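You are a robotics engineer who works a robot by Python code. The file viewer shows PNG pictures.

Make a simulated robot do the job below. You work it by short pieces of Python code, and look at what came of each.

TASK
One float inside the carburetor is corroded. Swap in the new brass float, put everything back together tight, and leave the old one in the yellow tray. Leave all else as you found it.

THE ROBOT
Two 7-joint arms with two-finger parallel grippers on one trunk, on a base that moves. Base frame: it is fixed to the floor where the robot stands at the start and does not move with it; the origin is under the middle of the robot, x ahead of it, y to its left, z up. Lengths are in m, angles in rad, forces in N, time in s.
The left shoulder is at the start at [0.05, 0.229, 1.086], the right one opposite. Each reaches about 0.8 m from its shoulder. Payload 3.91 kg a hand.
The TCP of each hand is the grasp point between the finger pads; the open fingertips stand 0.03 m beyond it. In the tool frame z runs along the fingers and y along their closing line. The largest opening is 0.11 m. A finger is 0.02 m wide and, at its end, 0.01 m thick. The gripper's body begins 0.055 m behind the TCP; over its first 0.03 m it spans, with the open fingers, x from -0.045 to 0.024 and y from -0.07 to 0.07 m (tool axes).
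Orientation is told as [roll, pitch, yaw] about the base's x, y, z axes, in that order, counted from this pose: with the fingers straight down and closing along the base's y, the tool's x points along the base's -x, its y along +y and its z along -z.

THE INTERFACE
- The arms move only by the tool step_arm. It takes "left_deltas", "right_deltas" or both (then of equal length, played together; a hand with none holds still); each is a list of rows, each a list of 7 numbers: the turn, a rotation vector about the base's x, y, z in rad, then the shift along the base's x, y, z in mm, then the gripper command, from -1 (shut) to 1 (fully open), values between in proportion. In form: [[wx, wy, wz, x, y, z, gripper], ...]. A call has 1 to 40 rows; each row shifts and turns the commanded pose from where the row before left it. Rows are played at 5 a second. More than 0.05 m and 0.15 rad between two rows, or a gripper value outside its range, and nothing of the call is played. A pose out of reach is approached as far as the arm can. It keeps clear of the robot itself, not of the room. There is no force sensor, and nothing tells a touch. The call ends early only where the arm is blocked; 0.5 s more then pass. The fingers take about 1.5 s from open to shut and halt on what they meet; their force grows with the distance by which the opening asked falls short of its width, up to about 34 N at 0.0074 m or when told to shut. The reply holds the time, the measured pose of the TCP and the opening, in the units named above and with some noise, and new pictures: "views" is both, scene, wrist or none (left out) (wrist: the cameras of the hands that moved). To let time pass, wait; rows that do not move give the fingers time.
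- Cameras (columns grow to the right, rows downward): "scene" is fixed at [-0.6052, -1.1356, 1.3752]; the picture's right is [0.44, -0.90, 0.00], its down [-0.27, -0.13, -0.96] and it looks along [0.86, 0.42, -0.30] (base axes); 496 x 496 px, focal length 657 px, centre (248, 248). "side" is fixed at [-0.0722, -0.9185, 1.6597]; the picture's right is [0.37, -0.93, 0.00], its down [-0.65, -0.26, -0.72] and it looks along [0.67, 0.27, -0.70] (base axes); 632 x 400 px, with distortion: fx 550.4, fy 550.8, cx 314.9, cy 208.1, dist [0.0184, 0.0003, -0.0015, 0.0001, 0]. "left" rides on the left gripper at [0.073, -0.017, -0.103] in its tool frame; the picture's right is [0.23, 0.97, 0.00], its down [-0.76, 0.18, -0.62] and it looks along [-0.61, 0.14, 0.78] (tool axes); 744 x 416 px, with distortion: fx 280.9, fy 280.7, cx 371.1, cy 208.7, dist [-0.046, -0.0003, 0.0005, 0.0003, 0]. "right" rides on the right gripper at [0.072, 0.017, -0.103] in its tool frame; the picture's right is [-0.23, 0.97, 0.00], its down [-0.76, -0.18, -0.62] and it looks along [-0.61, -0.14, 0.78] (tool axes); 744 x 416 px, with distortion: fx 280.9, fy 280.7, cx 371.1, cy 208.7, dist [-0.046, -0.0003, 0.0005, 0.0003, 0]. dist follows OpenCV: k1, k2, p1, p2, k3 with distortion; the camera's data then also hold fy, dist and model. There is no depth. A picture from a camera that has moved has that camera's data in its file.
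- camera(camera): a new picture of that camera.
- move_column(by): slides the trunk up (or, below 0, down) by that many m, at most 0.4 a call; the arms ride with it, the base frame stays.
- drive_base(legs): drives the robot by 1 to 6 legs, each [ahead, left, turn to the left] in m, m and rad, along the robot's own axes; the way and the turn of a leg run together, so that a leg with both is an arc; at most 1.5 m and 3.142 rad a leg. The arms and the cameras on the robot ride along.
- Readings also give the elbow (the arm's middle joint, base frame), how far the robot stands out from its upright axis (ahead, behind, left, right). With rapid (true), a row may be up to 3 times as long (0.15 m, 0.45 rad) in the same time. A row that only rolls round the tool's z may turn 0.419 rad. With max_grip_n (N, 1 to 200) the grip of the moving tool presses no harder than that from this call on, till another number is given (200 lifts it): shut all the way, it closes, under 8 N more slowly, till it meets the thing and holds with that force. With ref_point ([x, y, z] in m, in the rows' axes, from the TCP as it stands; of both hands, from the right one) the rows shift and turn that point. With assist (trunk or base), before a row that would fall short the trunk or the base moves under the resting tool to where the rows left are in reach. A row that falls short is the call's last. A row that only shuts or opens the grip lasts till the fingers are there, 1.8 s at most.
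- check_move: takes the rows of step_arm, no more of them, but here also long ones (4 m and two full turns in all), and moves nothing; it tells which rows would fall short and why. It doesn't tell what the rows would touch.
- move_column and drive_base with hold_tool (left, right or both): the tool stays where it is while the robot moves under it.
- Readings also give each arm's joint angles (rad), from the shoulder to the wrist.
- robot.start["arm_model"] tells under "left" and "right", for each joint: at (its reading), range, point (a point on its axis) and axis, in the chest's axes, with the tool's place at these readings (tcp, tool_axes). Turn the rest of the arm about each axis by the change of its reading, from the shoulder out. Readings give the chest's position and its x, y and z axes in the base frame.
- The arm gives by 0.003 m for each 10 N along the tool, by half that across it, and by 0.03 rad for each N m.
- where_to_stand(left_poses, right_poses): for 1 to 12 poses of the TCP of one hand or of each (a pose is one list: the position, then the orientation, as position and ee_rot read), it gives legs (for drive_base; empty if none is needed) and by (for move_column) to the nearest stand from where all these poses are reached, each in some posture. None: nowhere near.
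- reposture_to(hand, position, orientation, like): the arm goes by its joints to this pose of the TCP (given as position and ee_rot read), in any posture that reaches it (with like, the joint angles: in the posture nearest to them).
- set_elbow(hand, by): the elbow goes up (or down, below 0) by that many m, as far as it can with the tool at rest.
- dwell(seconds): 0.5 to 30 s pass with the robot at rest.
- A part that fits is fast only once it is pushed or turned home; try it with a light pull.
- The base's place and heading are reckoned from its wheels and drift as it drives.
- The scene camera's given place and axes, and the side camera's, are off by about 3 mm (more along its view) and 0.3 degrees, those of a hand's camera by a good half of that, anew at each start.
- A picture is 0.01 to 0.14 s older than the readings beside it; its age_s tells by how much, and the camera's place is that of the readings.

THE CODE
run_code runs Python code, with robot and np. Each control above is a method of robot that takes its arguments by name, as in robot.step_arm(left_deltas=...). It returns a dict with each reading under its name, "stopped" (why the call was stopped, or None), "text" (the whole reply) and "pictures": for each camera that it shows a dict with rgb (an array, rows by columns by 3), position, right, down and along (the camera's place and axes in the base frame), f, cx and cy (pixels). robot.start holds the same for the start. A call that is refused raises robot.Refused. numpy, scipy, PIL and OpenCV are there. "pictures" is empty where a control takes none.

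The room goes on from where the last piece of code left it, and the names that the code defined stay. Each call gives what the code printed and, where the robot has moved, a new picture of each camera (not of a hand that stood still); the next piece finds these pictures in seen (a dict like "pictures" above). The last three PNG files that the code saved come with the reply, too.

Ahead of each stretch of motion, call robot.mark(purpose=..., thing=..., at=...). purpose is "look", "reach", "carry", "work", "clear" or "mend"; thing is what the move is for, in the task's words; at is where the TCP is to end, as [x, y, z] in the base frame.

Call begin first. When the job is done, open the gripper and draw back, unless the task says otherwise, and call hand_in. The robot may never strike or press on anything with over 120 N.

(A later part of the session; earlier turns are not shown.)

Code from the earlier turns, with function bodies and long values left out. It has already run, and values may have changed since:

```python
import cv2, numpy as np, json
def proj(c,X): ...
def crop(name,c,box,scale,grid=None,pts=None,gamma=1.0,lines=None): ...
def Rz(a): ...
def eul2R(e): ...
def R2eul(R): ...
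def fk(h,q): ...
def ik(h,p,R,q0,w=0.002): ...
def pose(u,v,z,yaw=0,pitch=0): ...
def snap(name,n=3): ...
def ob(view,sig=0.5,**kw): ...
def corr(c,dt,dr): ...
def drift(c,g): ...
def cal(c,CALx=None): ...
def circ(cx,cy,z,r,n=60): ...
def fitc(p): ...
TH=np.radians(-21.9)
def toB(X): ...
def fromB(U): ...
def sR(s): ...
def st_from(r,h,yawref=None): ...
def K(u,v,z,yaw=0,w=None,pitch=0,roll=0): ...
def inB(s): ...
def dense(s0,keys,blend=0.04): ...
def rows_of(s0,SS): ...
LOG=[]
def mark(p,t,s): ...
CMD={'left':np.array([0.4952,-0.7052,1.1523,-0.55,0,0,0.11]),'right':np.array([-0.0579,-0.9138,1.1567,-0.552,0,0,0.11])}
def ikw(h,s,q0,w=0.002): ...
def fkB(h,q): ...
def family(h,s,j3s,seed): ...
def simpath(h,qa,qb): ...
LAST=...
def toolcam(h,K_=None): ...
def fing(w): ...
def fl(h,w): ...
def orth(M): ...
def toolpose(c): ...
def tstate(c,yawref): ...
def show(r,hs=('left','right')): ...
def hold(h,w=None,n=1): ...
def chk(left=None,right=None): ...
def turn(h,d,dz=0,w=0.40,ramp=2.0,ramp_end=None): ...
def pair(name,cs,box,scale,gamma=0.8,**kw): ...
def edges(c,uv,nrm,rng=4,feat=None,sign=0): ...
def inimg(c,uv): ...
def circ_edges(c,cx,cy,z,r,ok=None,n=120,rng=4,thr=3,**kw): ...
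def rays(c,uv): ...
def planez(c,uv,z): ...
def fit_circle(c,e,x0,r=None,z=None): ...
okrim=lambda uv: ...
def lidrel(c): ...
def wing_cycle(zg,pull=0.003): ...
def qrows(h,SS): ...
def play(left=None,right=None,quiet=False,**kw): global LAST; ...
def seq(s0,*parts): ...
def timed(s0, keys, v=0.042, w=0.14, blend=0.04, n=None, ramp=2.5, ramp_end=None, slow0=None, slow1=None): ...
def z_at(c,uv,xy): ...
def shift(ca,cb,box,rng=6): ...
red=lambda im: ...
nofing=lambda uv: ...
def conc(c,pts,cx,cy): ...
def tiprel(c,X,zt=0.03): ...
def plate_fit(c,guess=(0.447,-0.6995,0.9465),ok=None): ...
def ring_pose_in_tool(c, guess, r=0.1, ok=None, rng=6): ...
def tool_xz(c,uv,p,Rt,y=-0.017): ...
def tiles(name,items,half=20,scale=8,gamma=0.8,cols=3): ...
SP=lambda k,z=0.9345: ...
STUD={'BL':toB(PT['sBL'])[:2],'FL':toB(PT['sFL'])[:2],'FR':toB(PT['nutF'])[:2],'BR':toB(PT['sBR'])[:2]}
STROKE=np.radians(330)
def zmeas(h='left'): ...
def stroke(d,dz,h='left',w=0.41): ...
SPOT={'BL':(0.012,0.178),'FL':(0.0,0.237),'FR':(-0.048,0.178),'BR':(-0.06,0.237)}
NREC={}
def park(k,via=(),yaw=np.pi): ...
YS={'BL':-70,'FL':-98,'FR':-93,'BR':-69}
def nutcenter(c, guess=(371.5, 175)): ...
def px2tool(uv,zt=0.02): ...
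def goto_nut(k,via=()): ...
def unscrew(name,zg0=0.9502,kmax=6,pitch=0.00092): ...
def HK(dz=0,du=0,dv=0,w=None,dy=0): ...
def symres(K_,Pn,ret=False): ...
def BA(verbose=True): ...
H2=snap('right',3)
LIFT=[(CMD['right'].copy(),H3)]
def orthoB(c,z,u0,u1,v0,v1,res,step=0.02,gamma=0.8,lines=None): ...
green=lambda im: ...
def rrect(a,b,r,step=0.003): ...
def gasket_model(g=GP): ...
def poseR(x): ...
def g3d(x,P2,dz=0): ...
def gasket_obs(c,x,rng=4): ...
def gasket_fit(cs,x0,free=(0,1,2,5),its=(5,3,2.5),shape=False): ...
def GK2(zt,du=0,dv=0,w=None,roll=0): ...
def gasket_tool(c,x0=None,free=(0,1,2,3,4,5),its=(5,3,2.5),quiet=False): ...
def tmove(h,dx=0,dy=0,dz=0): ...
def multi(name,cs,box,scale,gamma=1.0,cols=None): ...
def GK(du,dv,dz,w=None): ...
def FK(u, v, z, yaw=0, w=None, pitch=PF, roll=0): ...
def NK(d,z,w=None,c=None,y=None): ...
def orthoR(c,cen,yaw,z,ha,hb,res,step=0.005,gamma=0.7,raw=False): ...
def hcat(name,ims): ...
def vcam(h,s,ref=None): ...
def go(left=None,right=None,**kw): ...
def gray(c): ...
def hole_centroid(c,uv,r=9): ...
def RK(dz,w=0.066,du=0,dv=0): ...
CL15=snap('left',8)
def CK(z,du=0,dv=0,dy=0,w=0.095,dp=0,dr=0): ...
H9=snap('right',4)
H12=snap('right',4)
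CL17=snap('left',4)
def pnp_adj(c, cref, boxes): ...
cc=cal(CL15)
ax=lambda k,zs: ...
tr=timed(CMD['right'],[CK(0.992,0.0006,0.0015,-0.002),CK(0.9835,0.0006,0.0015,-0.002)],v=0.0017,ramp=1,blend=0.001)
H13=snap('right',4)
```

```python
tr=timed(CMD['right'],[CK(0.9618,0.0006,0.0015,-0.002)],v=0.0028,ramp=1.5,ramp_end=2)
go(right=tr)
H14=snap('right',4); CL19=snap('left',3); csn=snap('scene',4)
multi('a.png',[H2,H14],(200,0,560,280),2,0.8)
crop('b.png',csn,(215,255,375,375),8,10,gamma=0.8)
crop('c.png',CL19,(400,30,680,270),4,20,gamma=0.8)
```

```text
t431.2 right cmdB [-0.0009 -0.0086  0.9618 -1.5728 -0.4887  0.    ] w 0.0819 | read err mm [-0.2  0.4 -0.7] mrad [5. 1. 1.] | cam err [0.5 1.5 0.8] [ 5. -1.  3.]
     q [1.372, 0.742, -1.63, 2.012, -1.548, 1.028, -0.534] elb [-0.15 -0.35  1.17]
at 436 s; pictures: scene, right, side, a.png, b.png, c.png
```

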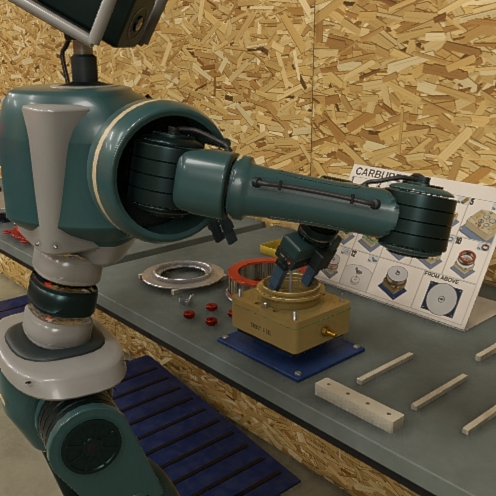

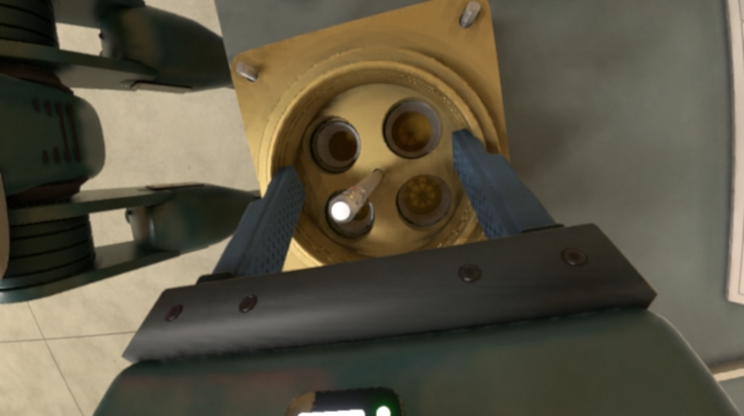

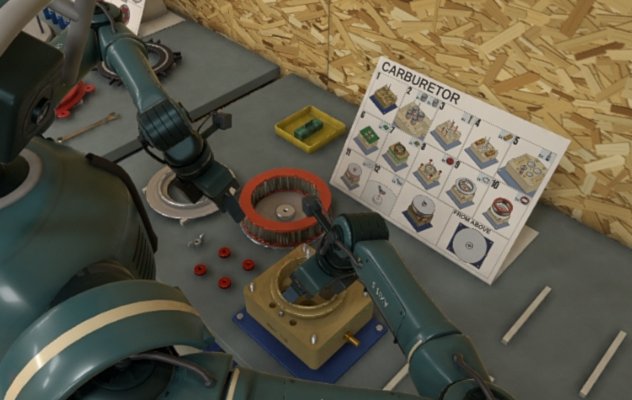

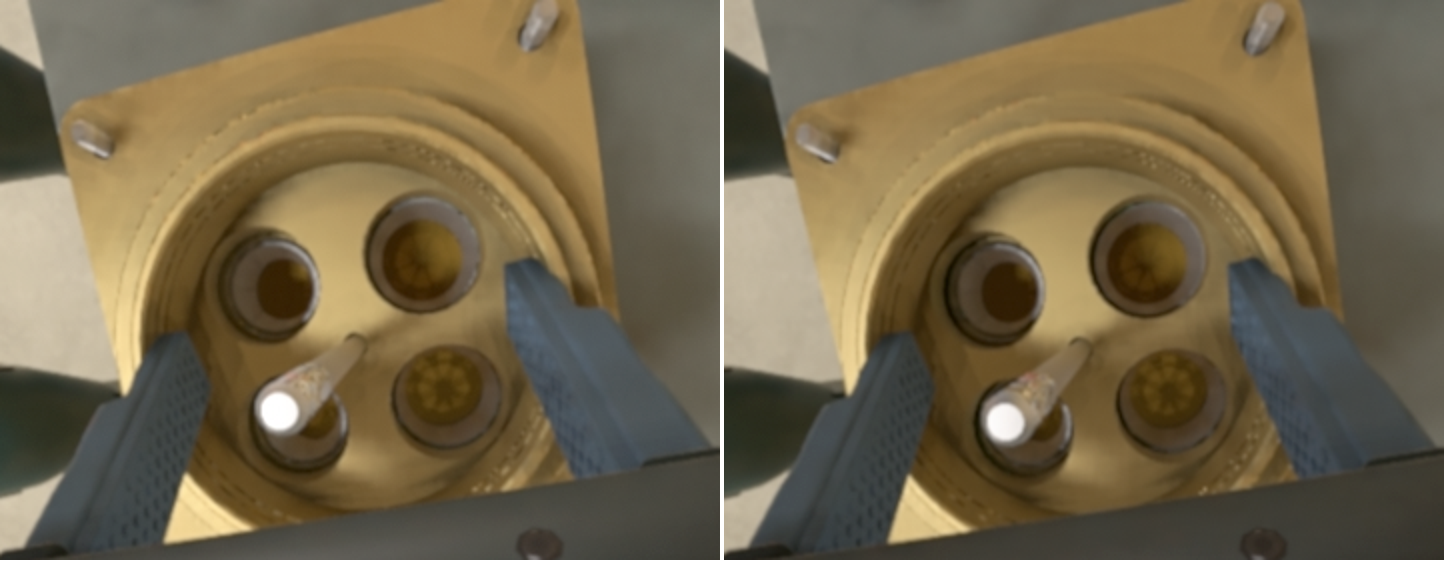

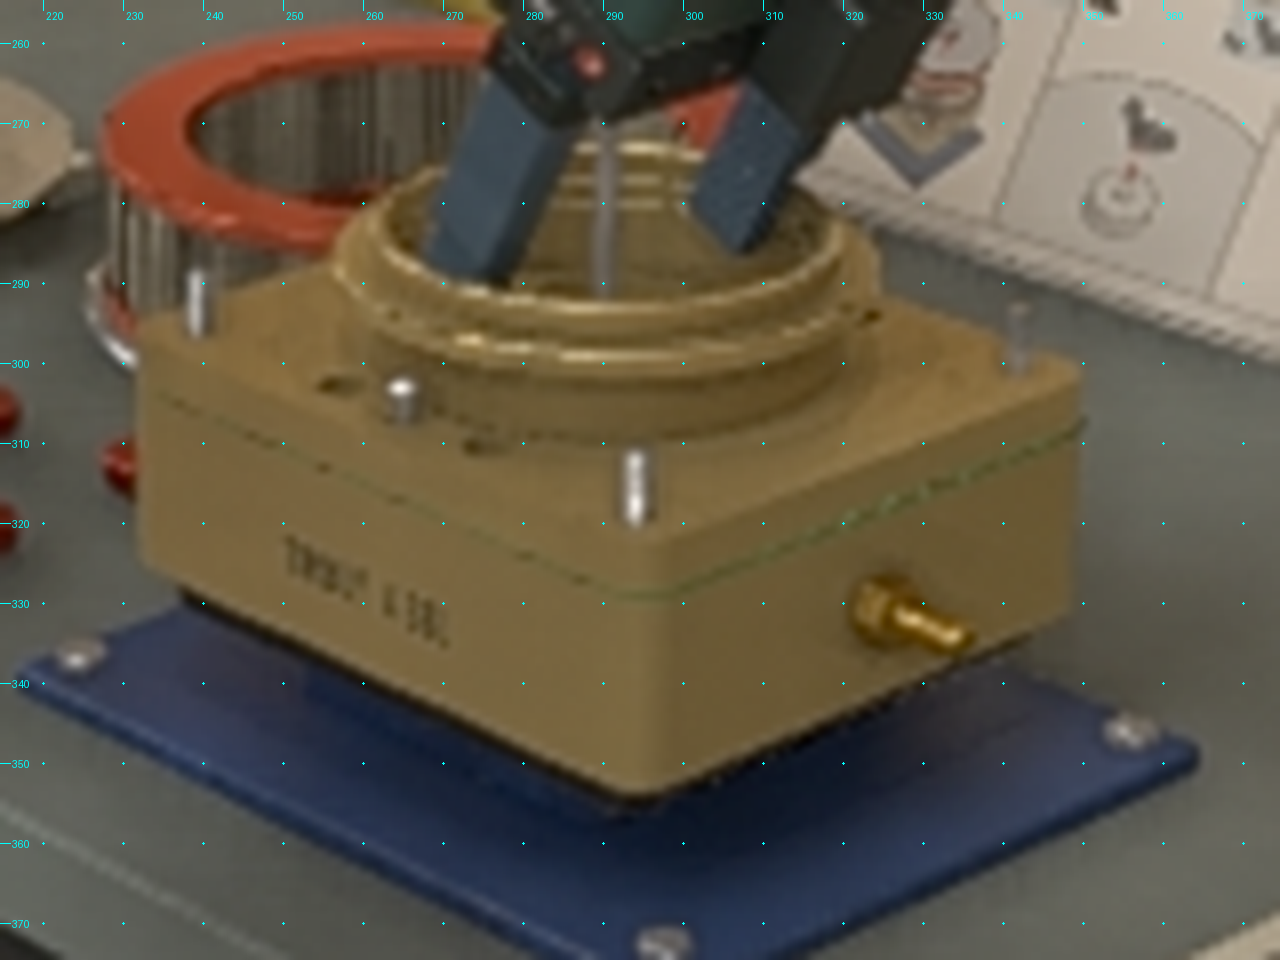

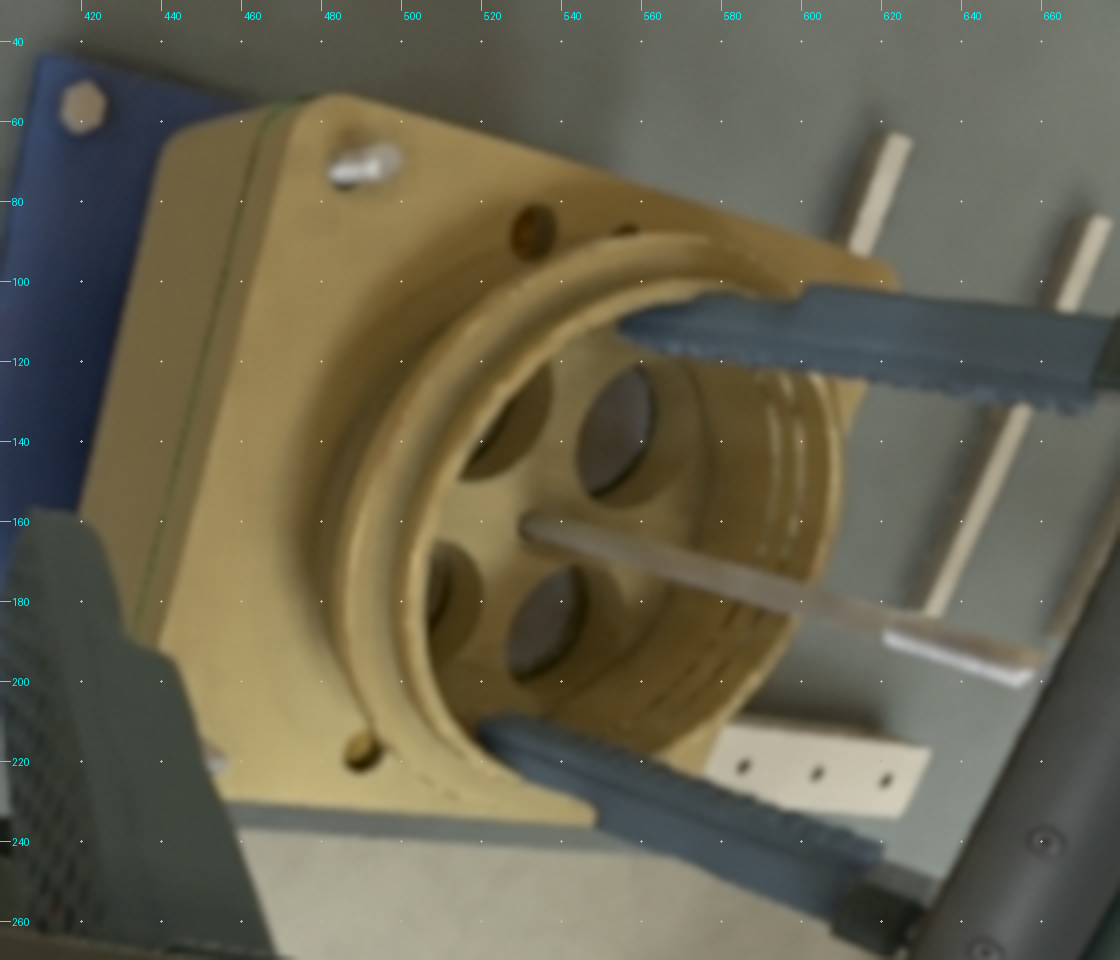

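```python
mark('clear','top cover',K(0.0,-0.28,1.05))
go(right=hold('right',0.066,3))
for t,d in LOG:
    if 'right' in d and t<275: print(t,inB(d['right'][0]).round(3))
print(YS,STROKE,SPOT,STUD)
for k in NREC: print(k,{a:(inB(b).round(4) if isinstance(b,np.ndarray) else type(b).__name__) for a,b in NREC[k].items()})
```

```text
t437.4 right cmdB [-0.0009 -0.0086  0.9618 -1.5728 -0.4887  0.    ] w 0.0658 | read err mm [-0.2  0.5 -0.7] mrad [5. 1. 1.] | cam err [0.6 1.5 0.8] [ 4. -1.  3.]
     q [1.372, 0.742, -1.63, 2.012, -1.548, 1.028, -0.534] elb [-0.15 -0.35  1.17]
7.9 [-0.02 -0.29  1.13  0.    0.    0.    0.06]
274.8 [-0.001 -0.009  1.    -1.571 -0.489  0.     0.066]
{'BL': -70, 'FL': -98, 'FR': -93, 'BR': -69} 5.759586531581287 {'BL': (0.012, 0.178), 'FL': (0.0, 0.237), 'FR': (-0.048, 0.178), 'BR': (-0.06, 0.237)} {'BL': array([0.0617, 0.0714]), 'FL': array([-0.0628,  0.0718]), 'FR': array([-0.0633, -0.0722]), 'BR': array([ 0.0612, -0.0725])}
BL {'free': array([0.0617, 0.0707, 0.9567, 4.5379, 0.    , 0.    , 0.    ]), 'inhand': 'dict', 'rest': array([0.012 , 0.178 , 0.8515, 3.1416, 0.    , 0.    , 0.036 ]), 'restpic': 'dict'}
FL {'free': array([-0.0628,  0.0712,  0.957 ,  4.0492,  0.    ,  0.    ,  0.    ]), 'inhand': 'dict', 'rest': array([0.    , 0.237 , 0.8515, 3.1416, 0.    , 0.    , 0.036 ]), 'restpic': 'dict'}
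FR {'free': array([-0.0633, -0.0728,  0.957 ,  4.1364,  0.    ,  0.    ,  0.    ]), 'inhand': 'dict', 'rest': array([-0.048 ,  0.178 ,  0.8515,  3.1416,  0.    ,  0.    ,  0.036 ]), 'restpic': 'dict'}
BR {'free': array([ 0.0612, -0.0731,  0.957 ,  4.5553,  0.    ,  0.    ,  0.    ]), 'inhand': 'dict', 'rest': array([-0.06  ,  0.237 ,  0.8515,  3.1416,  0.    ,  0.    ,  0.036 ]), 'restpic': 'dict'}
at 437 s; pictures: scene, right, side
```

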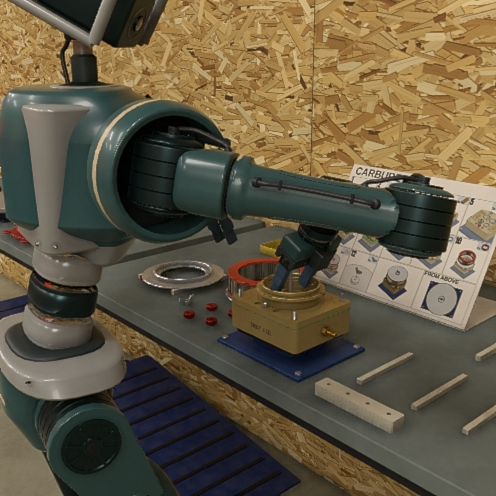

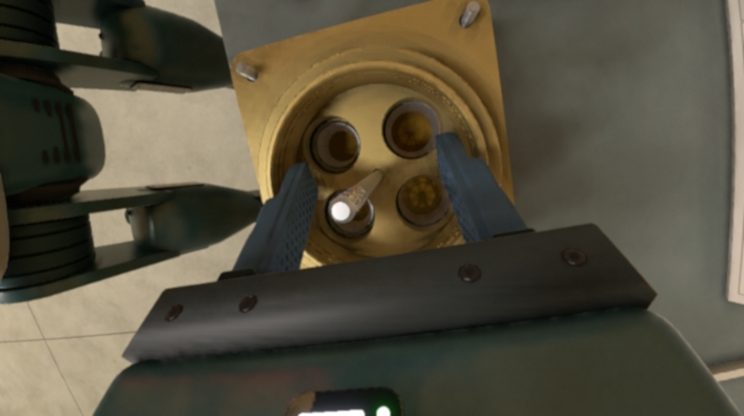

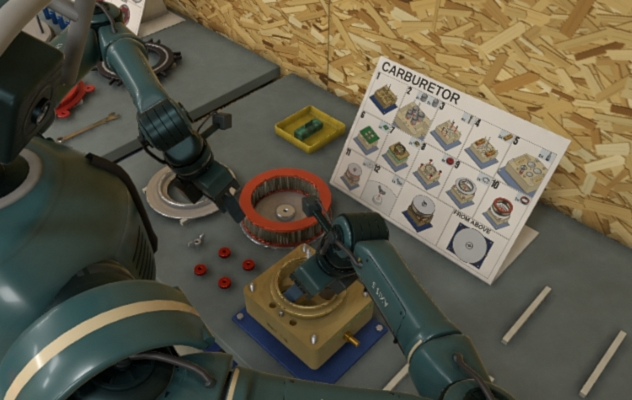

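```python
for t,d in LOG:
    if 'left' in d and t<275 and len(d['left'])==3 and t>60:
        c,r,cm=d['left']; b=inB(c)
        if b[2]<0.97 and b[2]>0.94 and abs(b[0])<0.07 and abs(b[1])<0.08: print(t,b[[0,1,2]].round(4),'yaw',round(np.degrees(b[3])),'w',r[6],'read',((r[:3]-c[:3])@Rz(TH)*1000).round(1),((r[3:6]-c[3:6])*1000).round(0),'cam',None if cm is None else (((cm[:3]-c[:3])@Rz(TH)*1000).round(1),((cm[3:6]-c[3:6])*1000).round(0)))
multi('a.png',[NREC[k][a] for a in('inhand','restpic') for k in NREC],(330,125,415,215),4.2,0.7,cols=4)
```

```text
rray([-0., -3., -1.]))
124.6 [0.0617 0.0707 0.9532] yaw 260 w 0.0237 read [ 0.8  0.8 -2.4] [ 1. -1. -2.] cam (array([ 0.9,  0.6, -1.6]), array([ 1., -1., -0.]))
125.1 [0.0617 0.0707 0.9532] yaw 260 w 0.0327 read [ 2.2 -0.5 -0.2] [ 1. -0.  0.] cam (array([ 0.3, -0.3,  0.2]), array([ 3., -1., -0.]))
128.7 [0.0617 0.0707 0.9511] yaw -70 w 0.0327 read [-0.9  0.8 -0.2] [-2.  3.  1.] cam (array([0.3, 0.4, 0.6]), array([-3.,  3., -1.]))
129.2 [0.0617 0.0707 0.9511] yaw -70 w 0.0237 read [-0.5  1.  -0.3] [-3.  3.  1.] cam (array([0.5, 0.6, 0.5]), array([-3.,  3.,  0.]))
132.8 [0.0617 0.0707 0.9548] yaw 260 w 0.0237 read [ 0.2  0.8 -3.3] [-1.  2.  0.] cam (array([-0. , -0.4, -1.8]), array([-1.,  3.,  1.]))
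133.3 [0.0617 0.0707 0.9548] yaw 260 w 0.0328 read [1.  0.9 0.3] [-1.  2.  2.] cam (array([0.5, 0.5, 0.9]), array([2., 3., 2.]))
136.9 [0.0617 0.0707 0.952 ] yaw -70 w 0.0328 read [0.4 0.2 0.6] [-5. -0.  2.] cam (array([-0.1,  0.8,  0.9]), array([-2., -1.,  1.]))
137.4 [0.0617 0.0707 0.952 ] yaw -70 w 0.0235 read [0.5 0.1 0.6] [-6. -0.  3.] cam (array([0. , 0.8, 0.8]), array([-4., -1.,  2.]))
141.0 [0.0617 0.0707 0.9557] yaw 260 w 0.0235 read [ 0.6  0.5 -2.9] [-2.  3.  2.] cam (array([-0.1,  1.6, -2.7]), array([-1.,  1.,  2.]))
141.7 [0.0617 0.0707 0.9557] yaw 260 w 0.0327 read [1.5 0.7 0.8] [-2.  3.  2.] cam (array([1. , 0.9, 1.3]), array([-1.,  2.,  2.]))
145.3 [0.0617 0.0707 0.953 ] yaw -70 w 0.0327 read [ 0.8 -0.7 -0.4] [-1.  1.  1.] cam (array([0.1, 0.5, 0.6]), array([-0.,  1.,  1.]))
145.8 [0.0617 0.0707 0.953 ] yaw -70 w 0.0236 read [ 0.9 -0.7 -0.4] [-3.  1.  0.] cam (array([0.2, 0.5, 0.7]), array([-0.,  1.,  1.]))
149.5 [0.0617 0.0707 0.9567] yaw 260 w 0.0236 read [ 1.1  0.2 -0.9] [-1. -0. -1.] cam (array([-0.4,  0.7, -0.9]), array([-0., -1., -1.]))
158.9 [-0.0628  0.0712  0.9502] yaw -98 w 0.0357 read [ 0.7 -0.3 -0.7] [ 2. -4. -2.] cam (array([-0.8,  0. ,  0.4]), array([-2., -4., -1.]))
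159.4 [-0.0628  0.0712  0.9502] yaw -98 w 0.0236 read [ 1.1 -0.   1.1] [ 2. -4. -2.] cam (array([ 1.5, -0. ,  0.5]), array([ 1., -4.,  2.]))
163.0 [-0.0628  0.0712  0.9514] yaw 232 w 0.0236 read [1.2 0.4 0.8] [-1.  5. -1.] cam (array([0.1, 0.5, 0.6]), array([0., 5., 0.]))
163.5 [-0.0628  0.0712  0.9514] yaw 232 w 0.0322 read [1.1 0.5 0.8] [-1.  5. -1.] cam (array([0.1, 0.6, 0.6]), array([2., 5., 0.]))
167.2 [-0.0628  0.0712  0.9511] yaw -98 w 0.0322 read [0.7 0.5 0.8] [-0.  1.  3.] cam (array([-0.1,  0.8,  0.7]), array([0., 0., 3.]))
167.7 [-0.0628  0.0712  0.9511] yaw -98 w 0.0238 read [1.4 0.4 0.8] [-0.  1.  4.] cam (array([0.6, 0.8, 0.6]), array([1., 1., 4.]))
171.4 [-0.0628  0.0712  0.9523] yaw 232 w 0.0234 read [-0.9  1.5  0.4] [3. 2. 1.] cam (array([ 0.5, -0.1, -0.4]), array([ 5.,  1., -1.]))
171.9 [-0.0628  0.0712  0.9523] yaw 232 w 0.0327 read [-0.9  1.5  0.4] [3. 2. 0.] cam (array([ 0.5, -0.1, -0.4]), array([ 5.,  1., -2.]))
175.5 [-0.0628  0.0712  0.952 ] yaw -98 w 0.0327 read [-0.2  0.5  1.1] [-4.  2. -5.] cam (array([-0.5,  1.4, -0.7]), array([-3.,  0., -4.]))
176.0 [-0.0628  0.0712  0.952 ] yaw -98 w 0.0236 read [ 1.  -0.7  1. ] [-4.  2. -3.] cam (array([ 0.4, -1.3,  0.5]), array([-4.,  3., -3.]))
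179.6 [-0.0628  0.0712  0.956 ] yaw 232 w 0.0236 read [ 0.6  1.4 -3. ] [ 2.  2. -4.] cam (array([-0.1, -0.2, -2.7]), array([ 5., -1., -3.]))
180.1 [-0.0628  0.0712  0.956 ] yaw 232 w 0.0325 read [0.8 0.3 0.7] [ 5. -0.  6.] cam (array([0.4, 0.2, 1.3]), array([ 7., -0.,  7.]))
183.8 [-0.0628  0.0712  0.953 ] yaw -98 w 0.0325 read [ 0.6 -1.4 -0.5] [-4.  2.  0.] cam (array([-0.1, -1.3,  1.2]), array([-3., -0., -2.]))
184.3 [-0.0628  0.0712  0.953 ] yaw -98 w 0.0236 read [ 0.9 -1.5 -0.3] [-4. -0.  0.] cam (array([ 0.2, -1.4,  1.4]), array([-3., -0., -1.]))
188.0 [-0.0628  0.0712  0.957 ] yaw 232 w 0.0236 read [-0.1  0.2  0.4] [ 1. -0.  1.] cam (array([-0.9,  0.8,  0.3]), array([ 2., -2.,  1.]))
196.9 [-0.0633 -0.0728  0.9502] yaw -93 w 0.0365 read [ 0.2  0.5 -1. ] [ 1. -1. -3.] cam (array([0.7, 1.2, 0.8]), array([ 4., -1., -1.]))
197.7 [-0.0633 -0.0728  0.9502] yaw -93 w 0.0234 read [ 0.7  0.5 -1. ] [ 3. -1. -1.] cam (array([1. , 1.2, 0.7]), array([ 5., -1.,  1.]))
201.3 [-0.0633 -0.0728  0.9514] yaw 237 w 0.0234 read [0.3 0.8 0.1] [ 8. -0. -1.] cam (array([0.2, 0. , 0.4]), array([ 7.,  1., -1.]))
201.8 [-0.0633 -0.0728  0.9514] yaw 237 w 0.0331 read [-0.2 -0.9  0. ] [-0.  1. -1.] cam (array([-0.2, -1.2,  0.4]), array([1., 1., 0.]))
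205.5 [-0.0633 -0.0728  0.9511] yaw -93 w 0.0331 read [ 0.5 -0.4 -2.1] [-3.  2. -1.] cam (array([ 0.2, -0.7,  0.7]), array([-1.,  1.,  1.]))
206.0 [-0.0633 -0.0728  0.9511] yaw -93 w 0.0233 read [ 0.7 -0.2 -2.1] [-3.  2.  1.] cam (array([ 0.5, -0.6,  0.7]), array([-0.,  1.,  2.]))
210.0 [-0.0633 -0.0728  0.9523] yaw 237 w 0.0232 read [ 1.7 -0.5 -0.5] [ 1. -2.  1.] cam (array([-0.6,  0.8, -0.7]), array([ 3., -3., -1.]))
211.5 [-0.0633 -0.0728  0.9523] yaw 237 w 0.0332 read [ 1.5 -0.7 -0.2] [ 1. -1.  1.] cam (array([-0.8,  0.5, -0.4]), array([ 3., -3., -1.]))
215.1 [-0.0633 -0.0728  0.952 ] yaw -93 w 0.0332 read [ 1.3 -0.1 -0. ] [-4.  4.  3.] cam (array([ 1.7,  0.8, -0.5]), array([-4.,  3.,  1.]))
215.6 [-0.0633 -0.0728  0.952 ] yaw -93 w 0.0233 read [ 2.  -0.2 -0. ] [5. 3. 2.] cam (array([ 2. ,  0.6, -0.3]), array([6., 2., 4.]))
219.2 [-0.0633 -0.0728  0.956 ] yaw 237 w 0.0232 read [-0.2  0.4 -3.5] [ 4.  3. -2.] cam (array([ 1.3,  0.7, -3.2]), array([ 6.,  0., -1.]))
219.8 [-0.0633 -0.0728  0.956 ] yaw 237 w 0.0332 read [ 0.6  0.4 -0.5] [4. 3. 0.] cam (array([2.3, 1. , 0.3]), array([ 5., -0., -1.]))
223.3 [-0.0633 -0.0728  0.953 ] yaw -93 w 0.0332 read [0.9 1.8 0. ] [-2.  2.  1.] cam (array([0.3, 0.4, 0.1]), array([-1.,  2., -0.]))
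224.1 [-0.0633 -0.0728  0.953 ] yaw -93 w 0.0235 read [1.5 1.7 0.1] [-1.  1.  3.] cam (array([ 0.1,  1.5, -0.1]), array([1., 1., 3.]))
227.7 [-0.0633 -0.0728  0.957 ] yaw 237 w 0.0235 read [ 1.5  0.1 -0.2] [ 6. -0. -1.] cam (array([-0.7, -0.8,  0.4]), array([ 7., -1., -1.]))
236.6 [ 0.0612 -0.0731  0.9502] yaw -69 w 0.0362 read [-0.9 -0.  -0.7] [ 1. -3.  3.] cam (array([ 0.1, -0. , -1. ]), array([ 2., -4.,  3.]))
237.4 [ 0.0612 -0.0731  0.9502] yaw -69 w 0.0237 read [-0.8  0.  -0.7] [ 1. -1.  4.] cam (array([ 0.1,  0.1, -0.9]), array([ 2., -4.,  3.]))
241.5 [ 0.0612 -0.0731  0.9514] yaw 261 w 0.0236 read [0.1 0.  0.5] [ 2.  4. -1.] cam (array([-1. ,  0.1,  0.5]), array([2., 4., 0.]))
242.7 [ 0.0612 -0.0731  0.9514] yaw 261 w 0.0325 read [ 0.  -0.1  0.5] [-1.  6.  0.] cam (array([-1. , -0. ,  0.5]), array([1., 4., 0.]))
246.3 [ 0.0612 -0.0731  0.9511] yaw -69 w 0.0325 read [-0.2  0.1  0.7] [2. 1. 0.] cam (array([ 1.8, -0.8,  0.9]), array([0., 4., 1.]))
246.9 [ 0.0612 -0.0731  0.9511] yaw -69 w 0.0239 read [0.2 0.3 0.7] [1. 3. 1.] cam (array([ 2.2, -0.7,  0.9]), array([-0.,  4.,  2.]))
250.5 [ 0.0612 -0.0731  0.9523] yaw 261 w 0.0238 read [ 0.4  0.5 -1.4] [6. 4. 0.] cam (array([-0.3,  0.3,  0.5]), array([ 6.,  2., -1.]))
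251.0 [ 0.0612 -0.0731  0.9523] yaw 261 w 0.0325 read [ 0.4  0.5 -1.3] [6. 4. 0.] cam (array([-0.3,  0.3,  0.6]), array([ 7.,  2., -1.]))
254.6 [ 0.0612 -0.0731  0.952 ] yaw -69 w 0.0325 read [ 0.1  0.2 -1.3] [-4. -1.  1.] cam (array([ 0.9,  0.6, -0.2]), array([-2., -1.,  2.]))
255.1 [ 0.0612 -0.0731  0.952 ] yaw -69 w 0.0236 read [ 0.5  0.2 -1.3] [ 2. -0.  2.] cam (array([ 0. ,  1.8, -1.3]), array([ 4., -1.,  1.]))
258.8 [ 0.0612 -0.0731  0.956 ] yaw 261 w 0.0236 read [ 0.2  0.1 -3.1] [ 6.  4. -1.] cam (array([ 0.2,  0.8, -3. ]), array([ 9.,  3., -1.]))
259.4 [ 0.0612 -0.0731  0.956 ] yaw 261 w 0.0324 read [-0.1 -1.8 -0.6] [ 6.  4. -1.] cam (array([-0.5,  0.7,  0.1]), array([ 8.,  3., -1.]))
263.0 [ 0.0612 -0.0731  0.953 ] yaw -69 w 0.0324 read [-0.4 -0.3  0.2] [1. 4. 0.] cam (array([-1.3,  0.2,  0.4]), array([1., 3., 0.]))
263.5 [ 0.0612 -0.0731  0.953 ] yaw -69 w 0.0235 read [ 0.5  0.4 -1.3] [1. 4. 0.] cam (array([-1. ,  0.4, -0.1]), array([-1.,  3.,  0.]))
267.1 [ 0.0612 -0.0731  0.957 ] yaw 261 w 0.0235 read [ 1.3  0.3 -0.4] [1. 2. 1.] cam (array([-1.1, -1.6,  0.9]), array([5., 0., 1.]))
at 437 s; pictures: a.png
```

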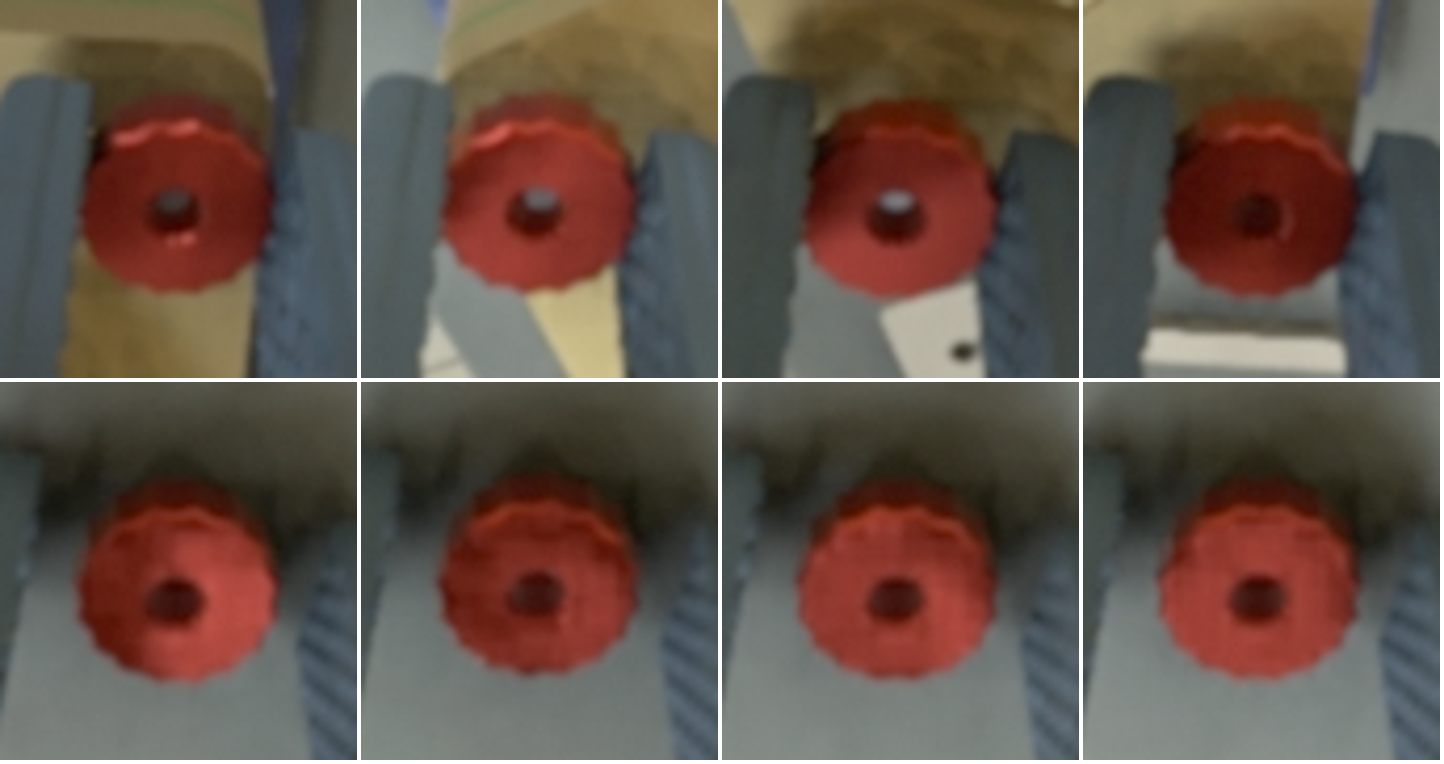

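```python
s0=CMD['right'].copy(); up=s0.copy(); up[2]+=0.045
RP=K(0.0,-0.30,1.04,-0.3,0.066)
k2=K(0.0,-0.12,1.04,np.radians(-72),0.066,np.radians(-20))
tr=timed(s0,[up,k2,RP],v=0.04,w=0.14,blend=0.02,slow0=(0.01,0.008))
print(len(tr)); mark('clear','top cover',RP)
go(right=tr)
k='BL'; u,v=SPOT[k]
tl=timed(CMD['left'],[K(u,v,0.93,np.pi,0.036),K(u,v,0.878,np.pi,0.036)],v=0.035,w=0.1,blend=0.02,slow1=(0.004,0.008))
print(len(tl)); mark('reach','red nut',NREC[k]['rest'])
go(left=tl)
c=snap('left',6); cr_=snap('right',4)
m=st_from(LAST,'left',CMD['left'][3]); m2=tstate(c,CMD['left'][3]); print(((m[:3]-CMD['left'][:3])@Rz(TH)*1000).round(1),((m2[:3]-CMD['left'][:3])@Rz(TH)*1000).round(1),((m[3:6]-CMD['left'][3:6])*1000).round(),((m2[3:6]-CMD['left'][3:6])*1000).round())
orthoB(cal(c),0.833,-0.02,0.05,0.145,0.215,0.0001,0.005,0.7).save('a.png')
```

```text
15
t440.9 right cmdB [-0.   -0.3   1.04 -0.3   0.    0.  ] w 0.0658 | read err mm [ 0.6  0.5 -0.1] mrad [ 3. -0. -2.] | cam err [1.6 0.8 1.2] [ 0. -2. -3.]
     q [1.532, 1.213, -1.48, 1.881, -1.567, 1.63, -2.344] elb [-0.27 -0.42  1.22]
9
t443.1 left cmdB [0.012  0.178  0.878  3.1416 0.     0.    ] w 0.0359 | read err mm [ 0.  -0.9 -1.2] mrad [ 3. -1.  7.] | cam err [-0.9  0.2 -1.3] [ 4. -3.  6.]
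     q [1.309, 0.695, -1.798, 2.039, -1.941, 1.312, 1.585] elb [-0.    0.47  1.15]
[ 0.  -0.9 -1.2] [-0.9  0.2 -1.3] [ 3. -1.  7.] [ 4. -3.  6.]
at 443 s; pictures: scene, right, left, side, a.png
```

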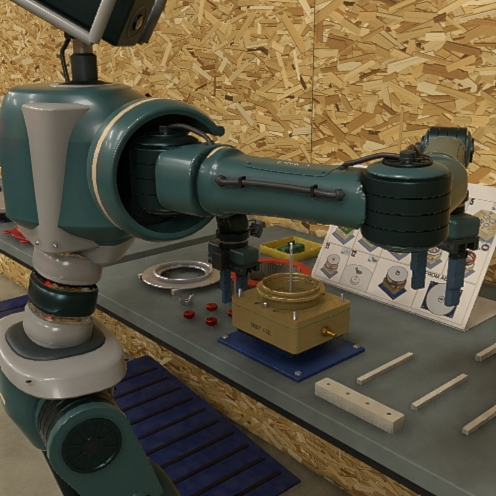

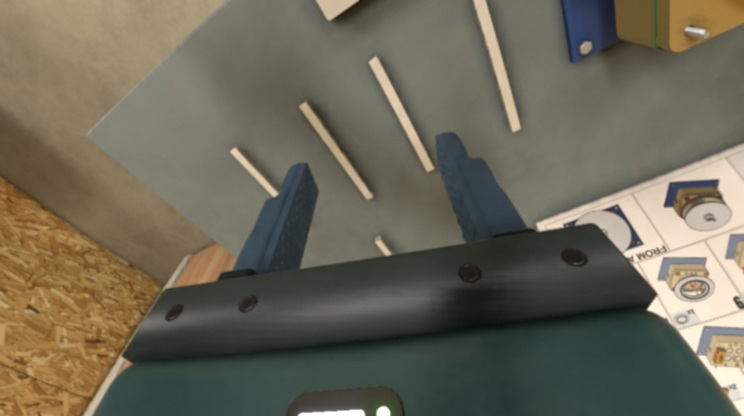

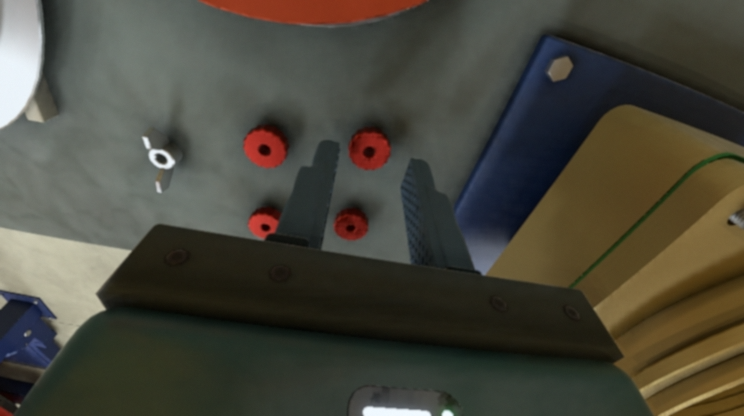

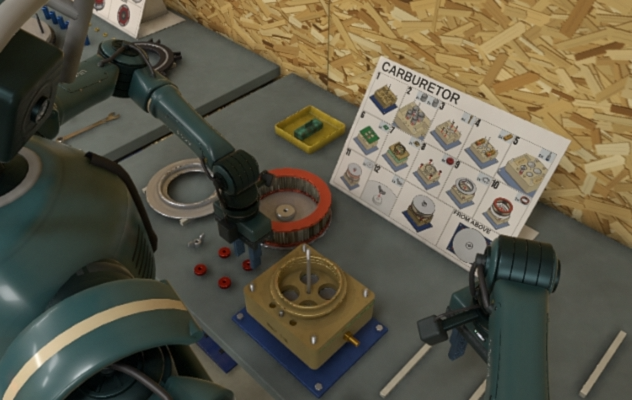

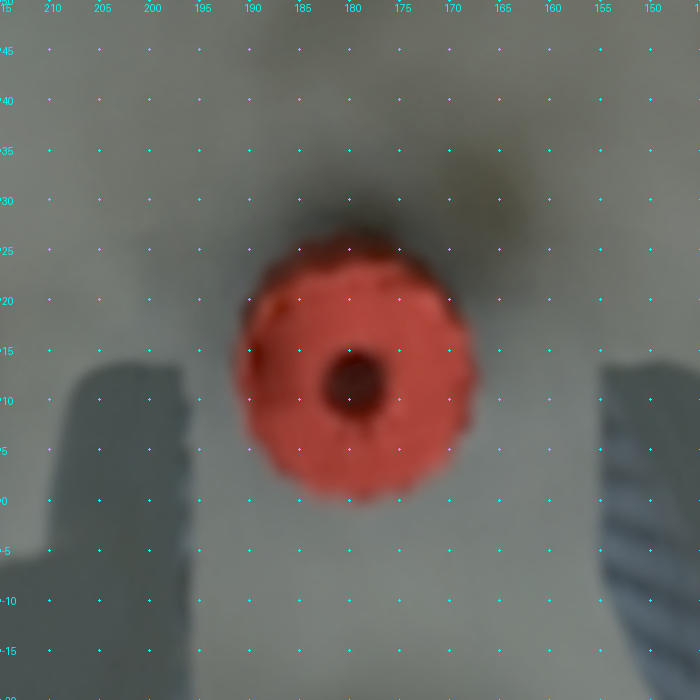

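```python
def errs(sel):
    E=[]
    for t,d in LOG:
        if 'left' in d and len(d['left'])==3 and d['left'][2] is not None:
            c,r,cm=d['left']
            if sel(t,inB(c)):
                e=((r[:6]+cm[:6])/2-c[:6]); e[:3]=e[:3]@Rz(TH); E.append(np.r_[t,inB(c)[:4],e*1000])
    return np.array(E)
np.set_printoptions(linewidth=200,suppress=True)
print(errs(lambda t,b:abs(b[3]-np.pi)<0.01 and abs(b[4])<0.01 and b[1]>0.15).round(3))
print(errs(lambda t,b:t>340).round(3))
```

```text
[[ 65.8    -0.02    0.3     0.858   3.142   0.285   0.433   0.361   4.238   1.295   1.111]
 [ 66.9    -0.02    0.3     0.856   3.142   0.558  -0.512   0.433   2.542   2.638   1.813]
 [ 67.5    -0.02    0.3     0.856   3.142   0.594  -0.619   0.333   2.531   2.63    1.895]
 [153.2     0.012   0.178   0.852   3.142   0.096   1.581   0.687   5.425   1.157  -1.134]
 [153.8     0.012   0.178   0.852   3.142   0.244   0.965  -0.419   5.819   1.208  -1.638]
 [191.3     0.      0.237   0.852   3.142  -0.182   1.241   0.597   6.231  -0.888   2.695]
 [191.9     0.      0.237   0.852   3.142  -0.34    1.346   0.503   6.215  -0.809   1.674]
 [231.3    -0.048   0.178   0.852   3.142  -0.445   0.031   0.669  -2.087   1.211  -0.457]
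 [231.9    -0.048   0.178   0.852   3.142  -0.247  -0.113   0.631  -2.204   1.343  -0.224]
 [271.1    -0.06    0.237   0.852   3.142  -0.131   0.119   0.021   2.306   0.101   4.127]
 [271.6    -0.06    0.237   0.852   3.142  -0.186   0.086  -0.067   2.257   0.355   2.837]
 [274.8     0.      0.235   1.03    3.142  -0.431  -0.084  -0.157   1.829   1.096   2.958]
 [443.1     0.012   0.178   0.878   3.142  -0.447  -0.359  -1.247   3.073  -1.878   6.351]]
[[343.9    -0.016   0.062   0.958   3.142  -0.632   0.068  -0.266   3.951   2.407   1.685]
 [345.6    -0.012   0.062   0.926   3.142   0.257   0.087  -0.864   3.42    2.076   2.62 ]
 [346.4    -0.012   0.062   0.926   3.142   0.271   0.086  -0.864   3.523   2.005   2.614]
 [348.5    -0.012   0.062   0.971   3.142   0.177   0.929  -0.263   4.608   1.874   2.695]
 [352.6     0.397   0.401   0.898   3.142   0.196   0.286  -0.23    3.066   1.679   1.273]
 [354.1     0.397   0.401   0.875   3.142  -1.101   0.131   2.731   3.963  -2.058   3.76 ]
 [354.9     0.397   0.401   0.875   3.142  -0.206   0.474   0.471   4.949  -3.455   3.657]
 [357.7     0.232   0.445   0.9     3.499  -0.729   0.291   0.16    6.138  -5.339   3.812]
 [359.5     0.236   0.448   0.873   3.499   0.502  -0.043  -0.347   7.597  -4.822   3.034]
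 [360.5     0.236   0.448   0.873   3.499   0.332   0.01   -0.446   7.069  -5.438   2.429]
 [364.6    -0.012   0.062   0.971   3.142   0.195  -0.298  -1.321   7.944   3.691   4.557]
 [366.8    -0.011   0.063   0.925   3.142   0.225  -0.129  -0.896   6.504   3.862   3.267]
 [367.6    -0.011   0.063   0.925   3.142   0.262  -0.222  -0.946   6.526   3.864   3.263]
 [369.9    -0.025   0.215   1.035   3.142   4.58  -40.342 -12.808   3.076 -67.008 -61.644]
 [443.1     0.012   0.178   0.878   3.142  -0.447  -0.359  -1.247   3.073  -1.878   6.351]]
at 443 s; pictures: none, as the robot has not moved
```

```python
def resync(d):
    d=np.array(d,float)/1000; CMD['left'][:3]+=Rz(TH)@d[:3]; CMD['left'][3:6]+=d[3:6]
resync([-0.2,-0.7,-1.1,0,-1.5,3.5])
def hole_px(c,guess=(371.5,176.5)):
    # dark bore of the nut in the left picture
    I=c['rgb'].astype(float)[...,0]; x0,y0=int(guess[0]),int(guess[1]); r=11; P=I[y0-r:y0+r+1,x0-r:x0+r+1]
    Y,X=np.mgrid[y0-r:y0+r+1,x0-r:x0+r+1]; R_=np.hypot(X-guess[0],Y-guess[1]); b=np.median(P[(R_>8)&(R_<11)]); lo=P[R_<6].min()
    w=np.clip(((b-P)/(b-lo)-0.3)/0.4,0,1)*(R_<10); return np.array([(w*X).sum(),(w*Y).sum()])/w.sum()
tl=timed(CMD['left'],[NREC[k]['rest']],v=0.009,slow1=(0.004,0.004))
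go(left=tl)
c1=snap('left',4); print(nutcenter(c1),nutcenter(NREC[k]['restpic']),hole_px(c1),hole_px(NREC[k]['restpic']))
go(left=hold('left',0.0))
c2=snap('left',4); print(nutcenter(c2),hole_px(c2))
multi('a.png',[NREC[k]['restpic'],c1,c2,NREC[k]['inhand']],(330,125,415,215),4.2,0.7,cols=4)
```

```text
t444.8 left cmdB [0.012  0.178  0.8515 3.1416 0.     0.    ] w 0.0359 | read err mm [0.9 0.2 0.8] mrad [2. 5. 0.] | cam err [-0.  -0.8  1.1] [3. 4. 0.]
     q [1.262, 0.677, -1.819, 1.986, -1.979, 1.279, 1.571] elb [-0.    0.46  1.14]
(array([370.8977, 171.4192]), 1584.5) (array([371.9931, 173.4895]), 1590.0) [369.3554 174.9457] [369.6201 176.8201]
t445.3 left cmdB [0.012  0.178  0.8515 3.1416 0.     0.    ] w 0.0236 | read err mm [0.9 0.1 0.6] mrad [2. 5. 0.] | cam err [ 0.1 -0.8  1. ] [3. 5. 0.]
     q [1.262, 0.677, -1.819, 1.984, -1.979, 1.279, 1.571] elb [-0.    0.46  1.14]
(array([371.4075, 172.049 ]), 1519.5) [369.7921 175.4495]
at 445 s; pictures: scene, left, side, a.png
```

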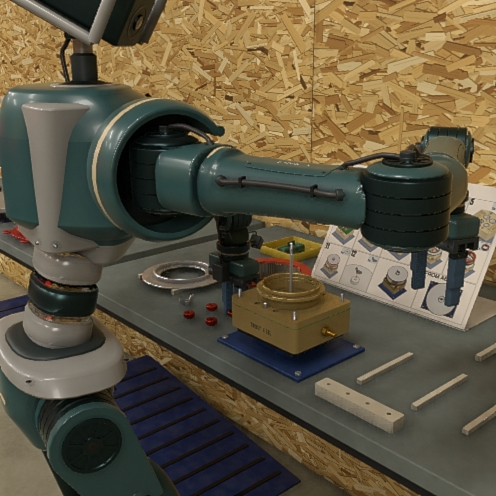

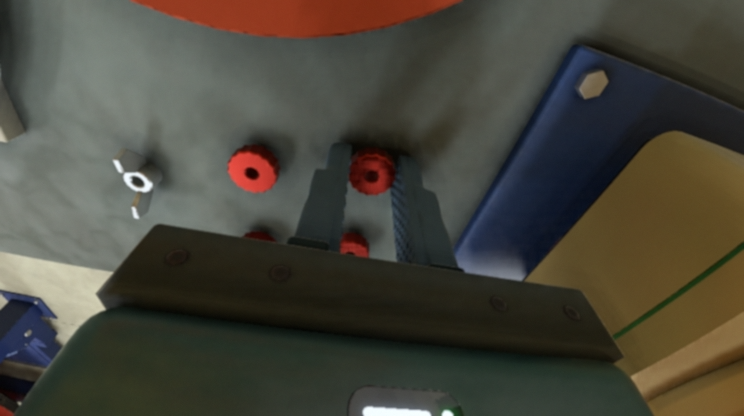

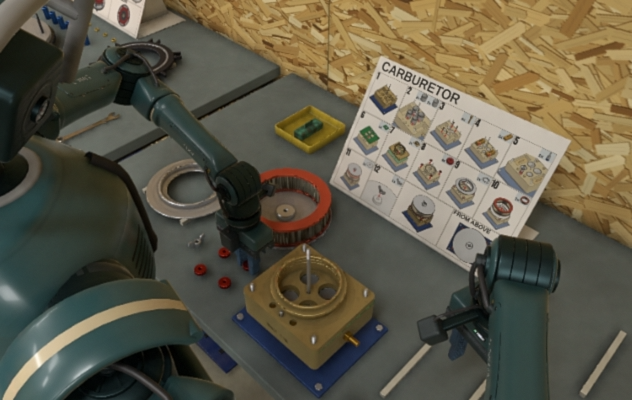

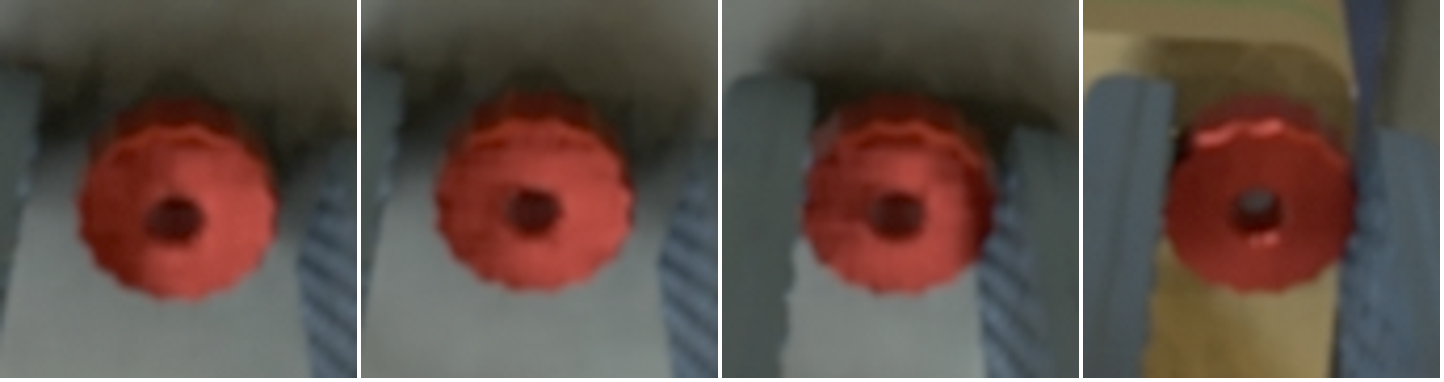

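```python
def NKk(k,z,yaw=None,w=None,d=(0,0)):
    u,v=STUD[k]+[0,-0.0006]+np.array(d); return K(u,v,z,np.radians(YS[k])+STROKE if yaw is None else yaw,w)
def carry_nut(k,via=(),z=0.967):
    s=inB(CMD['left']); y=np.radians(YS[k])+STROKE
    keys=[K(s[0],s[1],0.985 if not via else 0.99,np.pi+0.3*(y-np.pi))]+[K(p[0],p[1],p[2],np.pi+p[3]*(y-np.pi)) for p in via]+[NKk(k,0.995),NKk(k,z)]
    tl=timed(CMD['left'],keys,w=0.14,blend=[0.04]+[0.04]*len(via)+[0.015],slow0=(0.005,0.008),slow1=(0.006,0.005))
    print(len(tl)); mark('carry','red nut',NKk(k,0.954)); go(left=tl)
    return snap('left',6)
c3=carry_nut('BL'); NB={'BL':{'above':c3,'above_cmd':CMD['left'].copy()}}
def vc(c,s):
    v=vcam('left',s); v['rgb']=c['rgb']; return v
k='BL'
ims=[orthoR(vc(NREC[k]['inhand'],NREC[k]['free']),STUD[k],0,0.9198,0.04,0.04,0.000115,gamma=0.6),orthoR(vc(c3,CMD['left']),STUD[k],0,0.9198,0.04,0.04,0.000115,gamma=0.6)]
hcat('a.png',ims); print(nutcenter(c3))
```

```text
16
t449.1 left cmdB [0.0617 0.0708 0.967  4.5379 0.     0.    ] w 0.0236 | read err mm [-0.4  0.1  0.7] mrad [2. 4. 5.] | cam err [0.3 0.3 2.5] [3. 3. 7.]
     q [1.412, 0.374, -1.587, 1.738, -1.735, 1.518, 2.939] elb [0.03 0.37 1.18]
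(array([371.1276, 171.4378]), 1625.0)
at 449 s; pictures: scene, left, side, a.png
```

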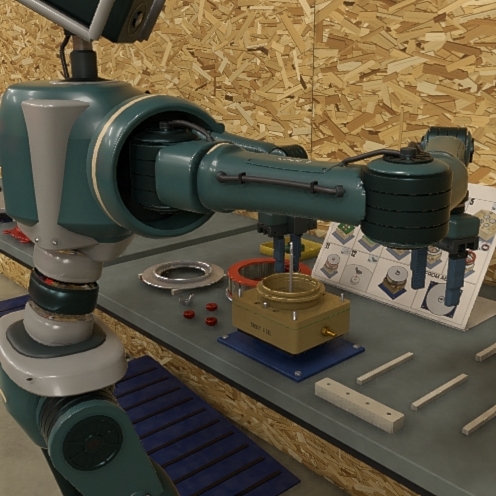

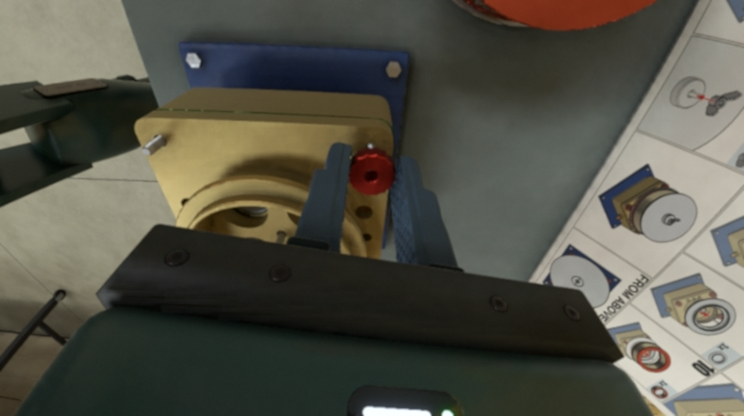

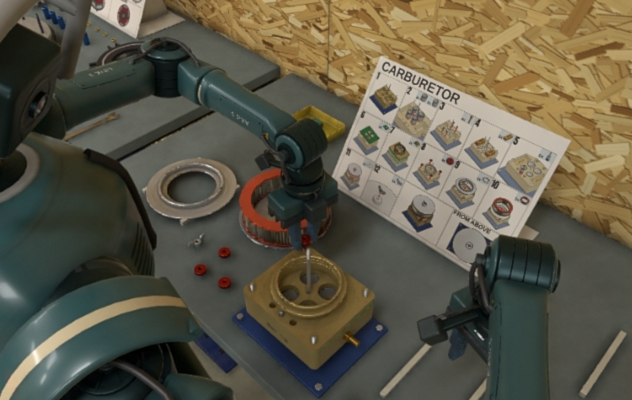

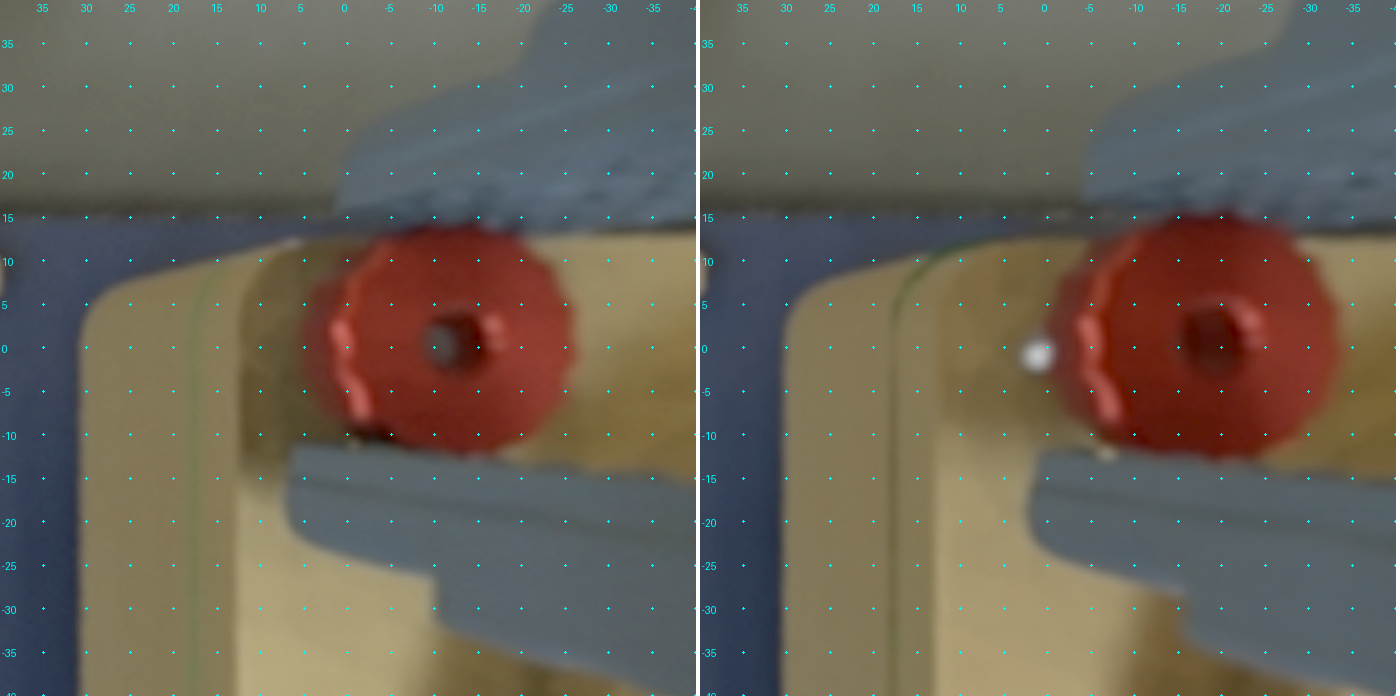

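```python
tl=timed(CMD['left'],[NKk('BL',0.9565)],v=0.002,ramp=1)
go(left=tl); c4=snap('left',4)
multi('a.png',[NREC[k]['inhand'],c3,c4],(330,115,415,215),5.5,0.7); print(nutcenter(c4))
```

```text
t450.7 left cmdB [0.0617 0.0708 0.9565 4.5379 0.     0.    ] w 0.0236 | read err mm [-0.3  0.3  0.4] mrad [3. 4. 7.] | cam err [0.8 0.3 1.9] [3. 4. 7.]
     q [1.395, 0.37, -1.597, 1.73, -1.752, 1.503, 2.934] elb [0.03 0.37 1.17]
(array([371.5711, 171.2736]), 1616.5)
at 451 s; pictures: scene, left, side, a.png
```

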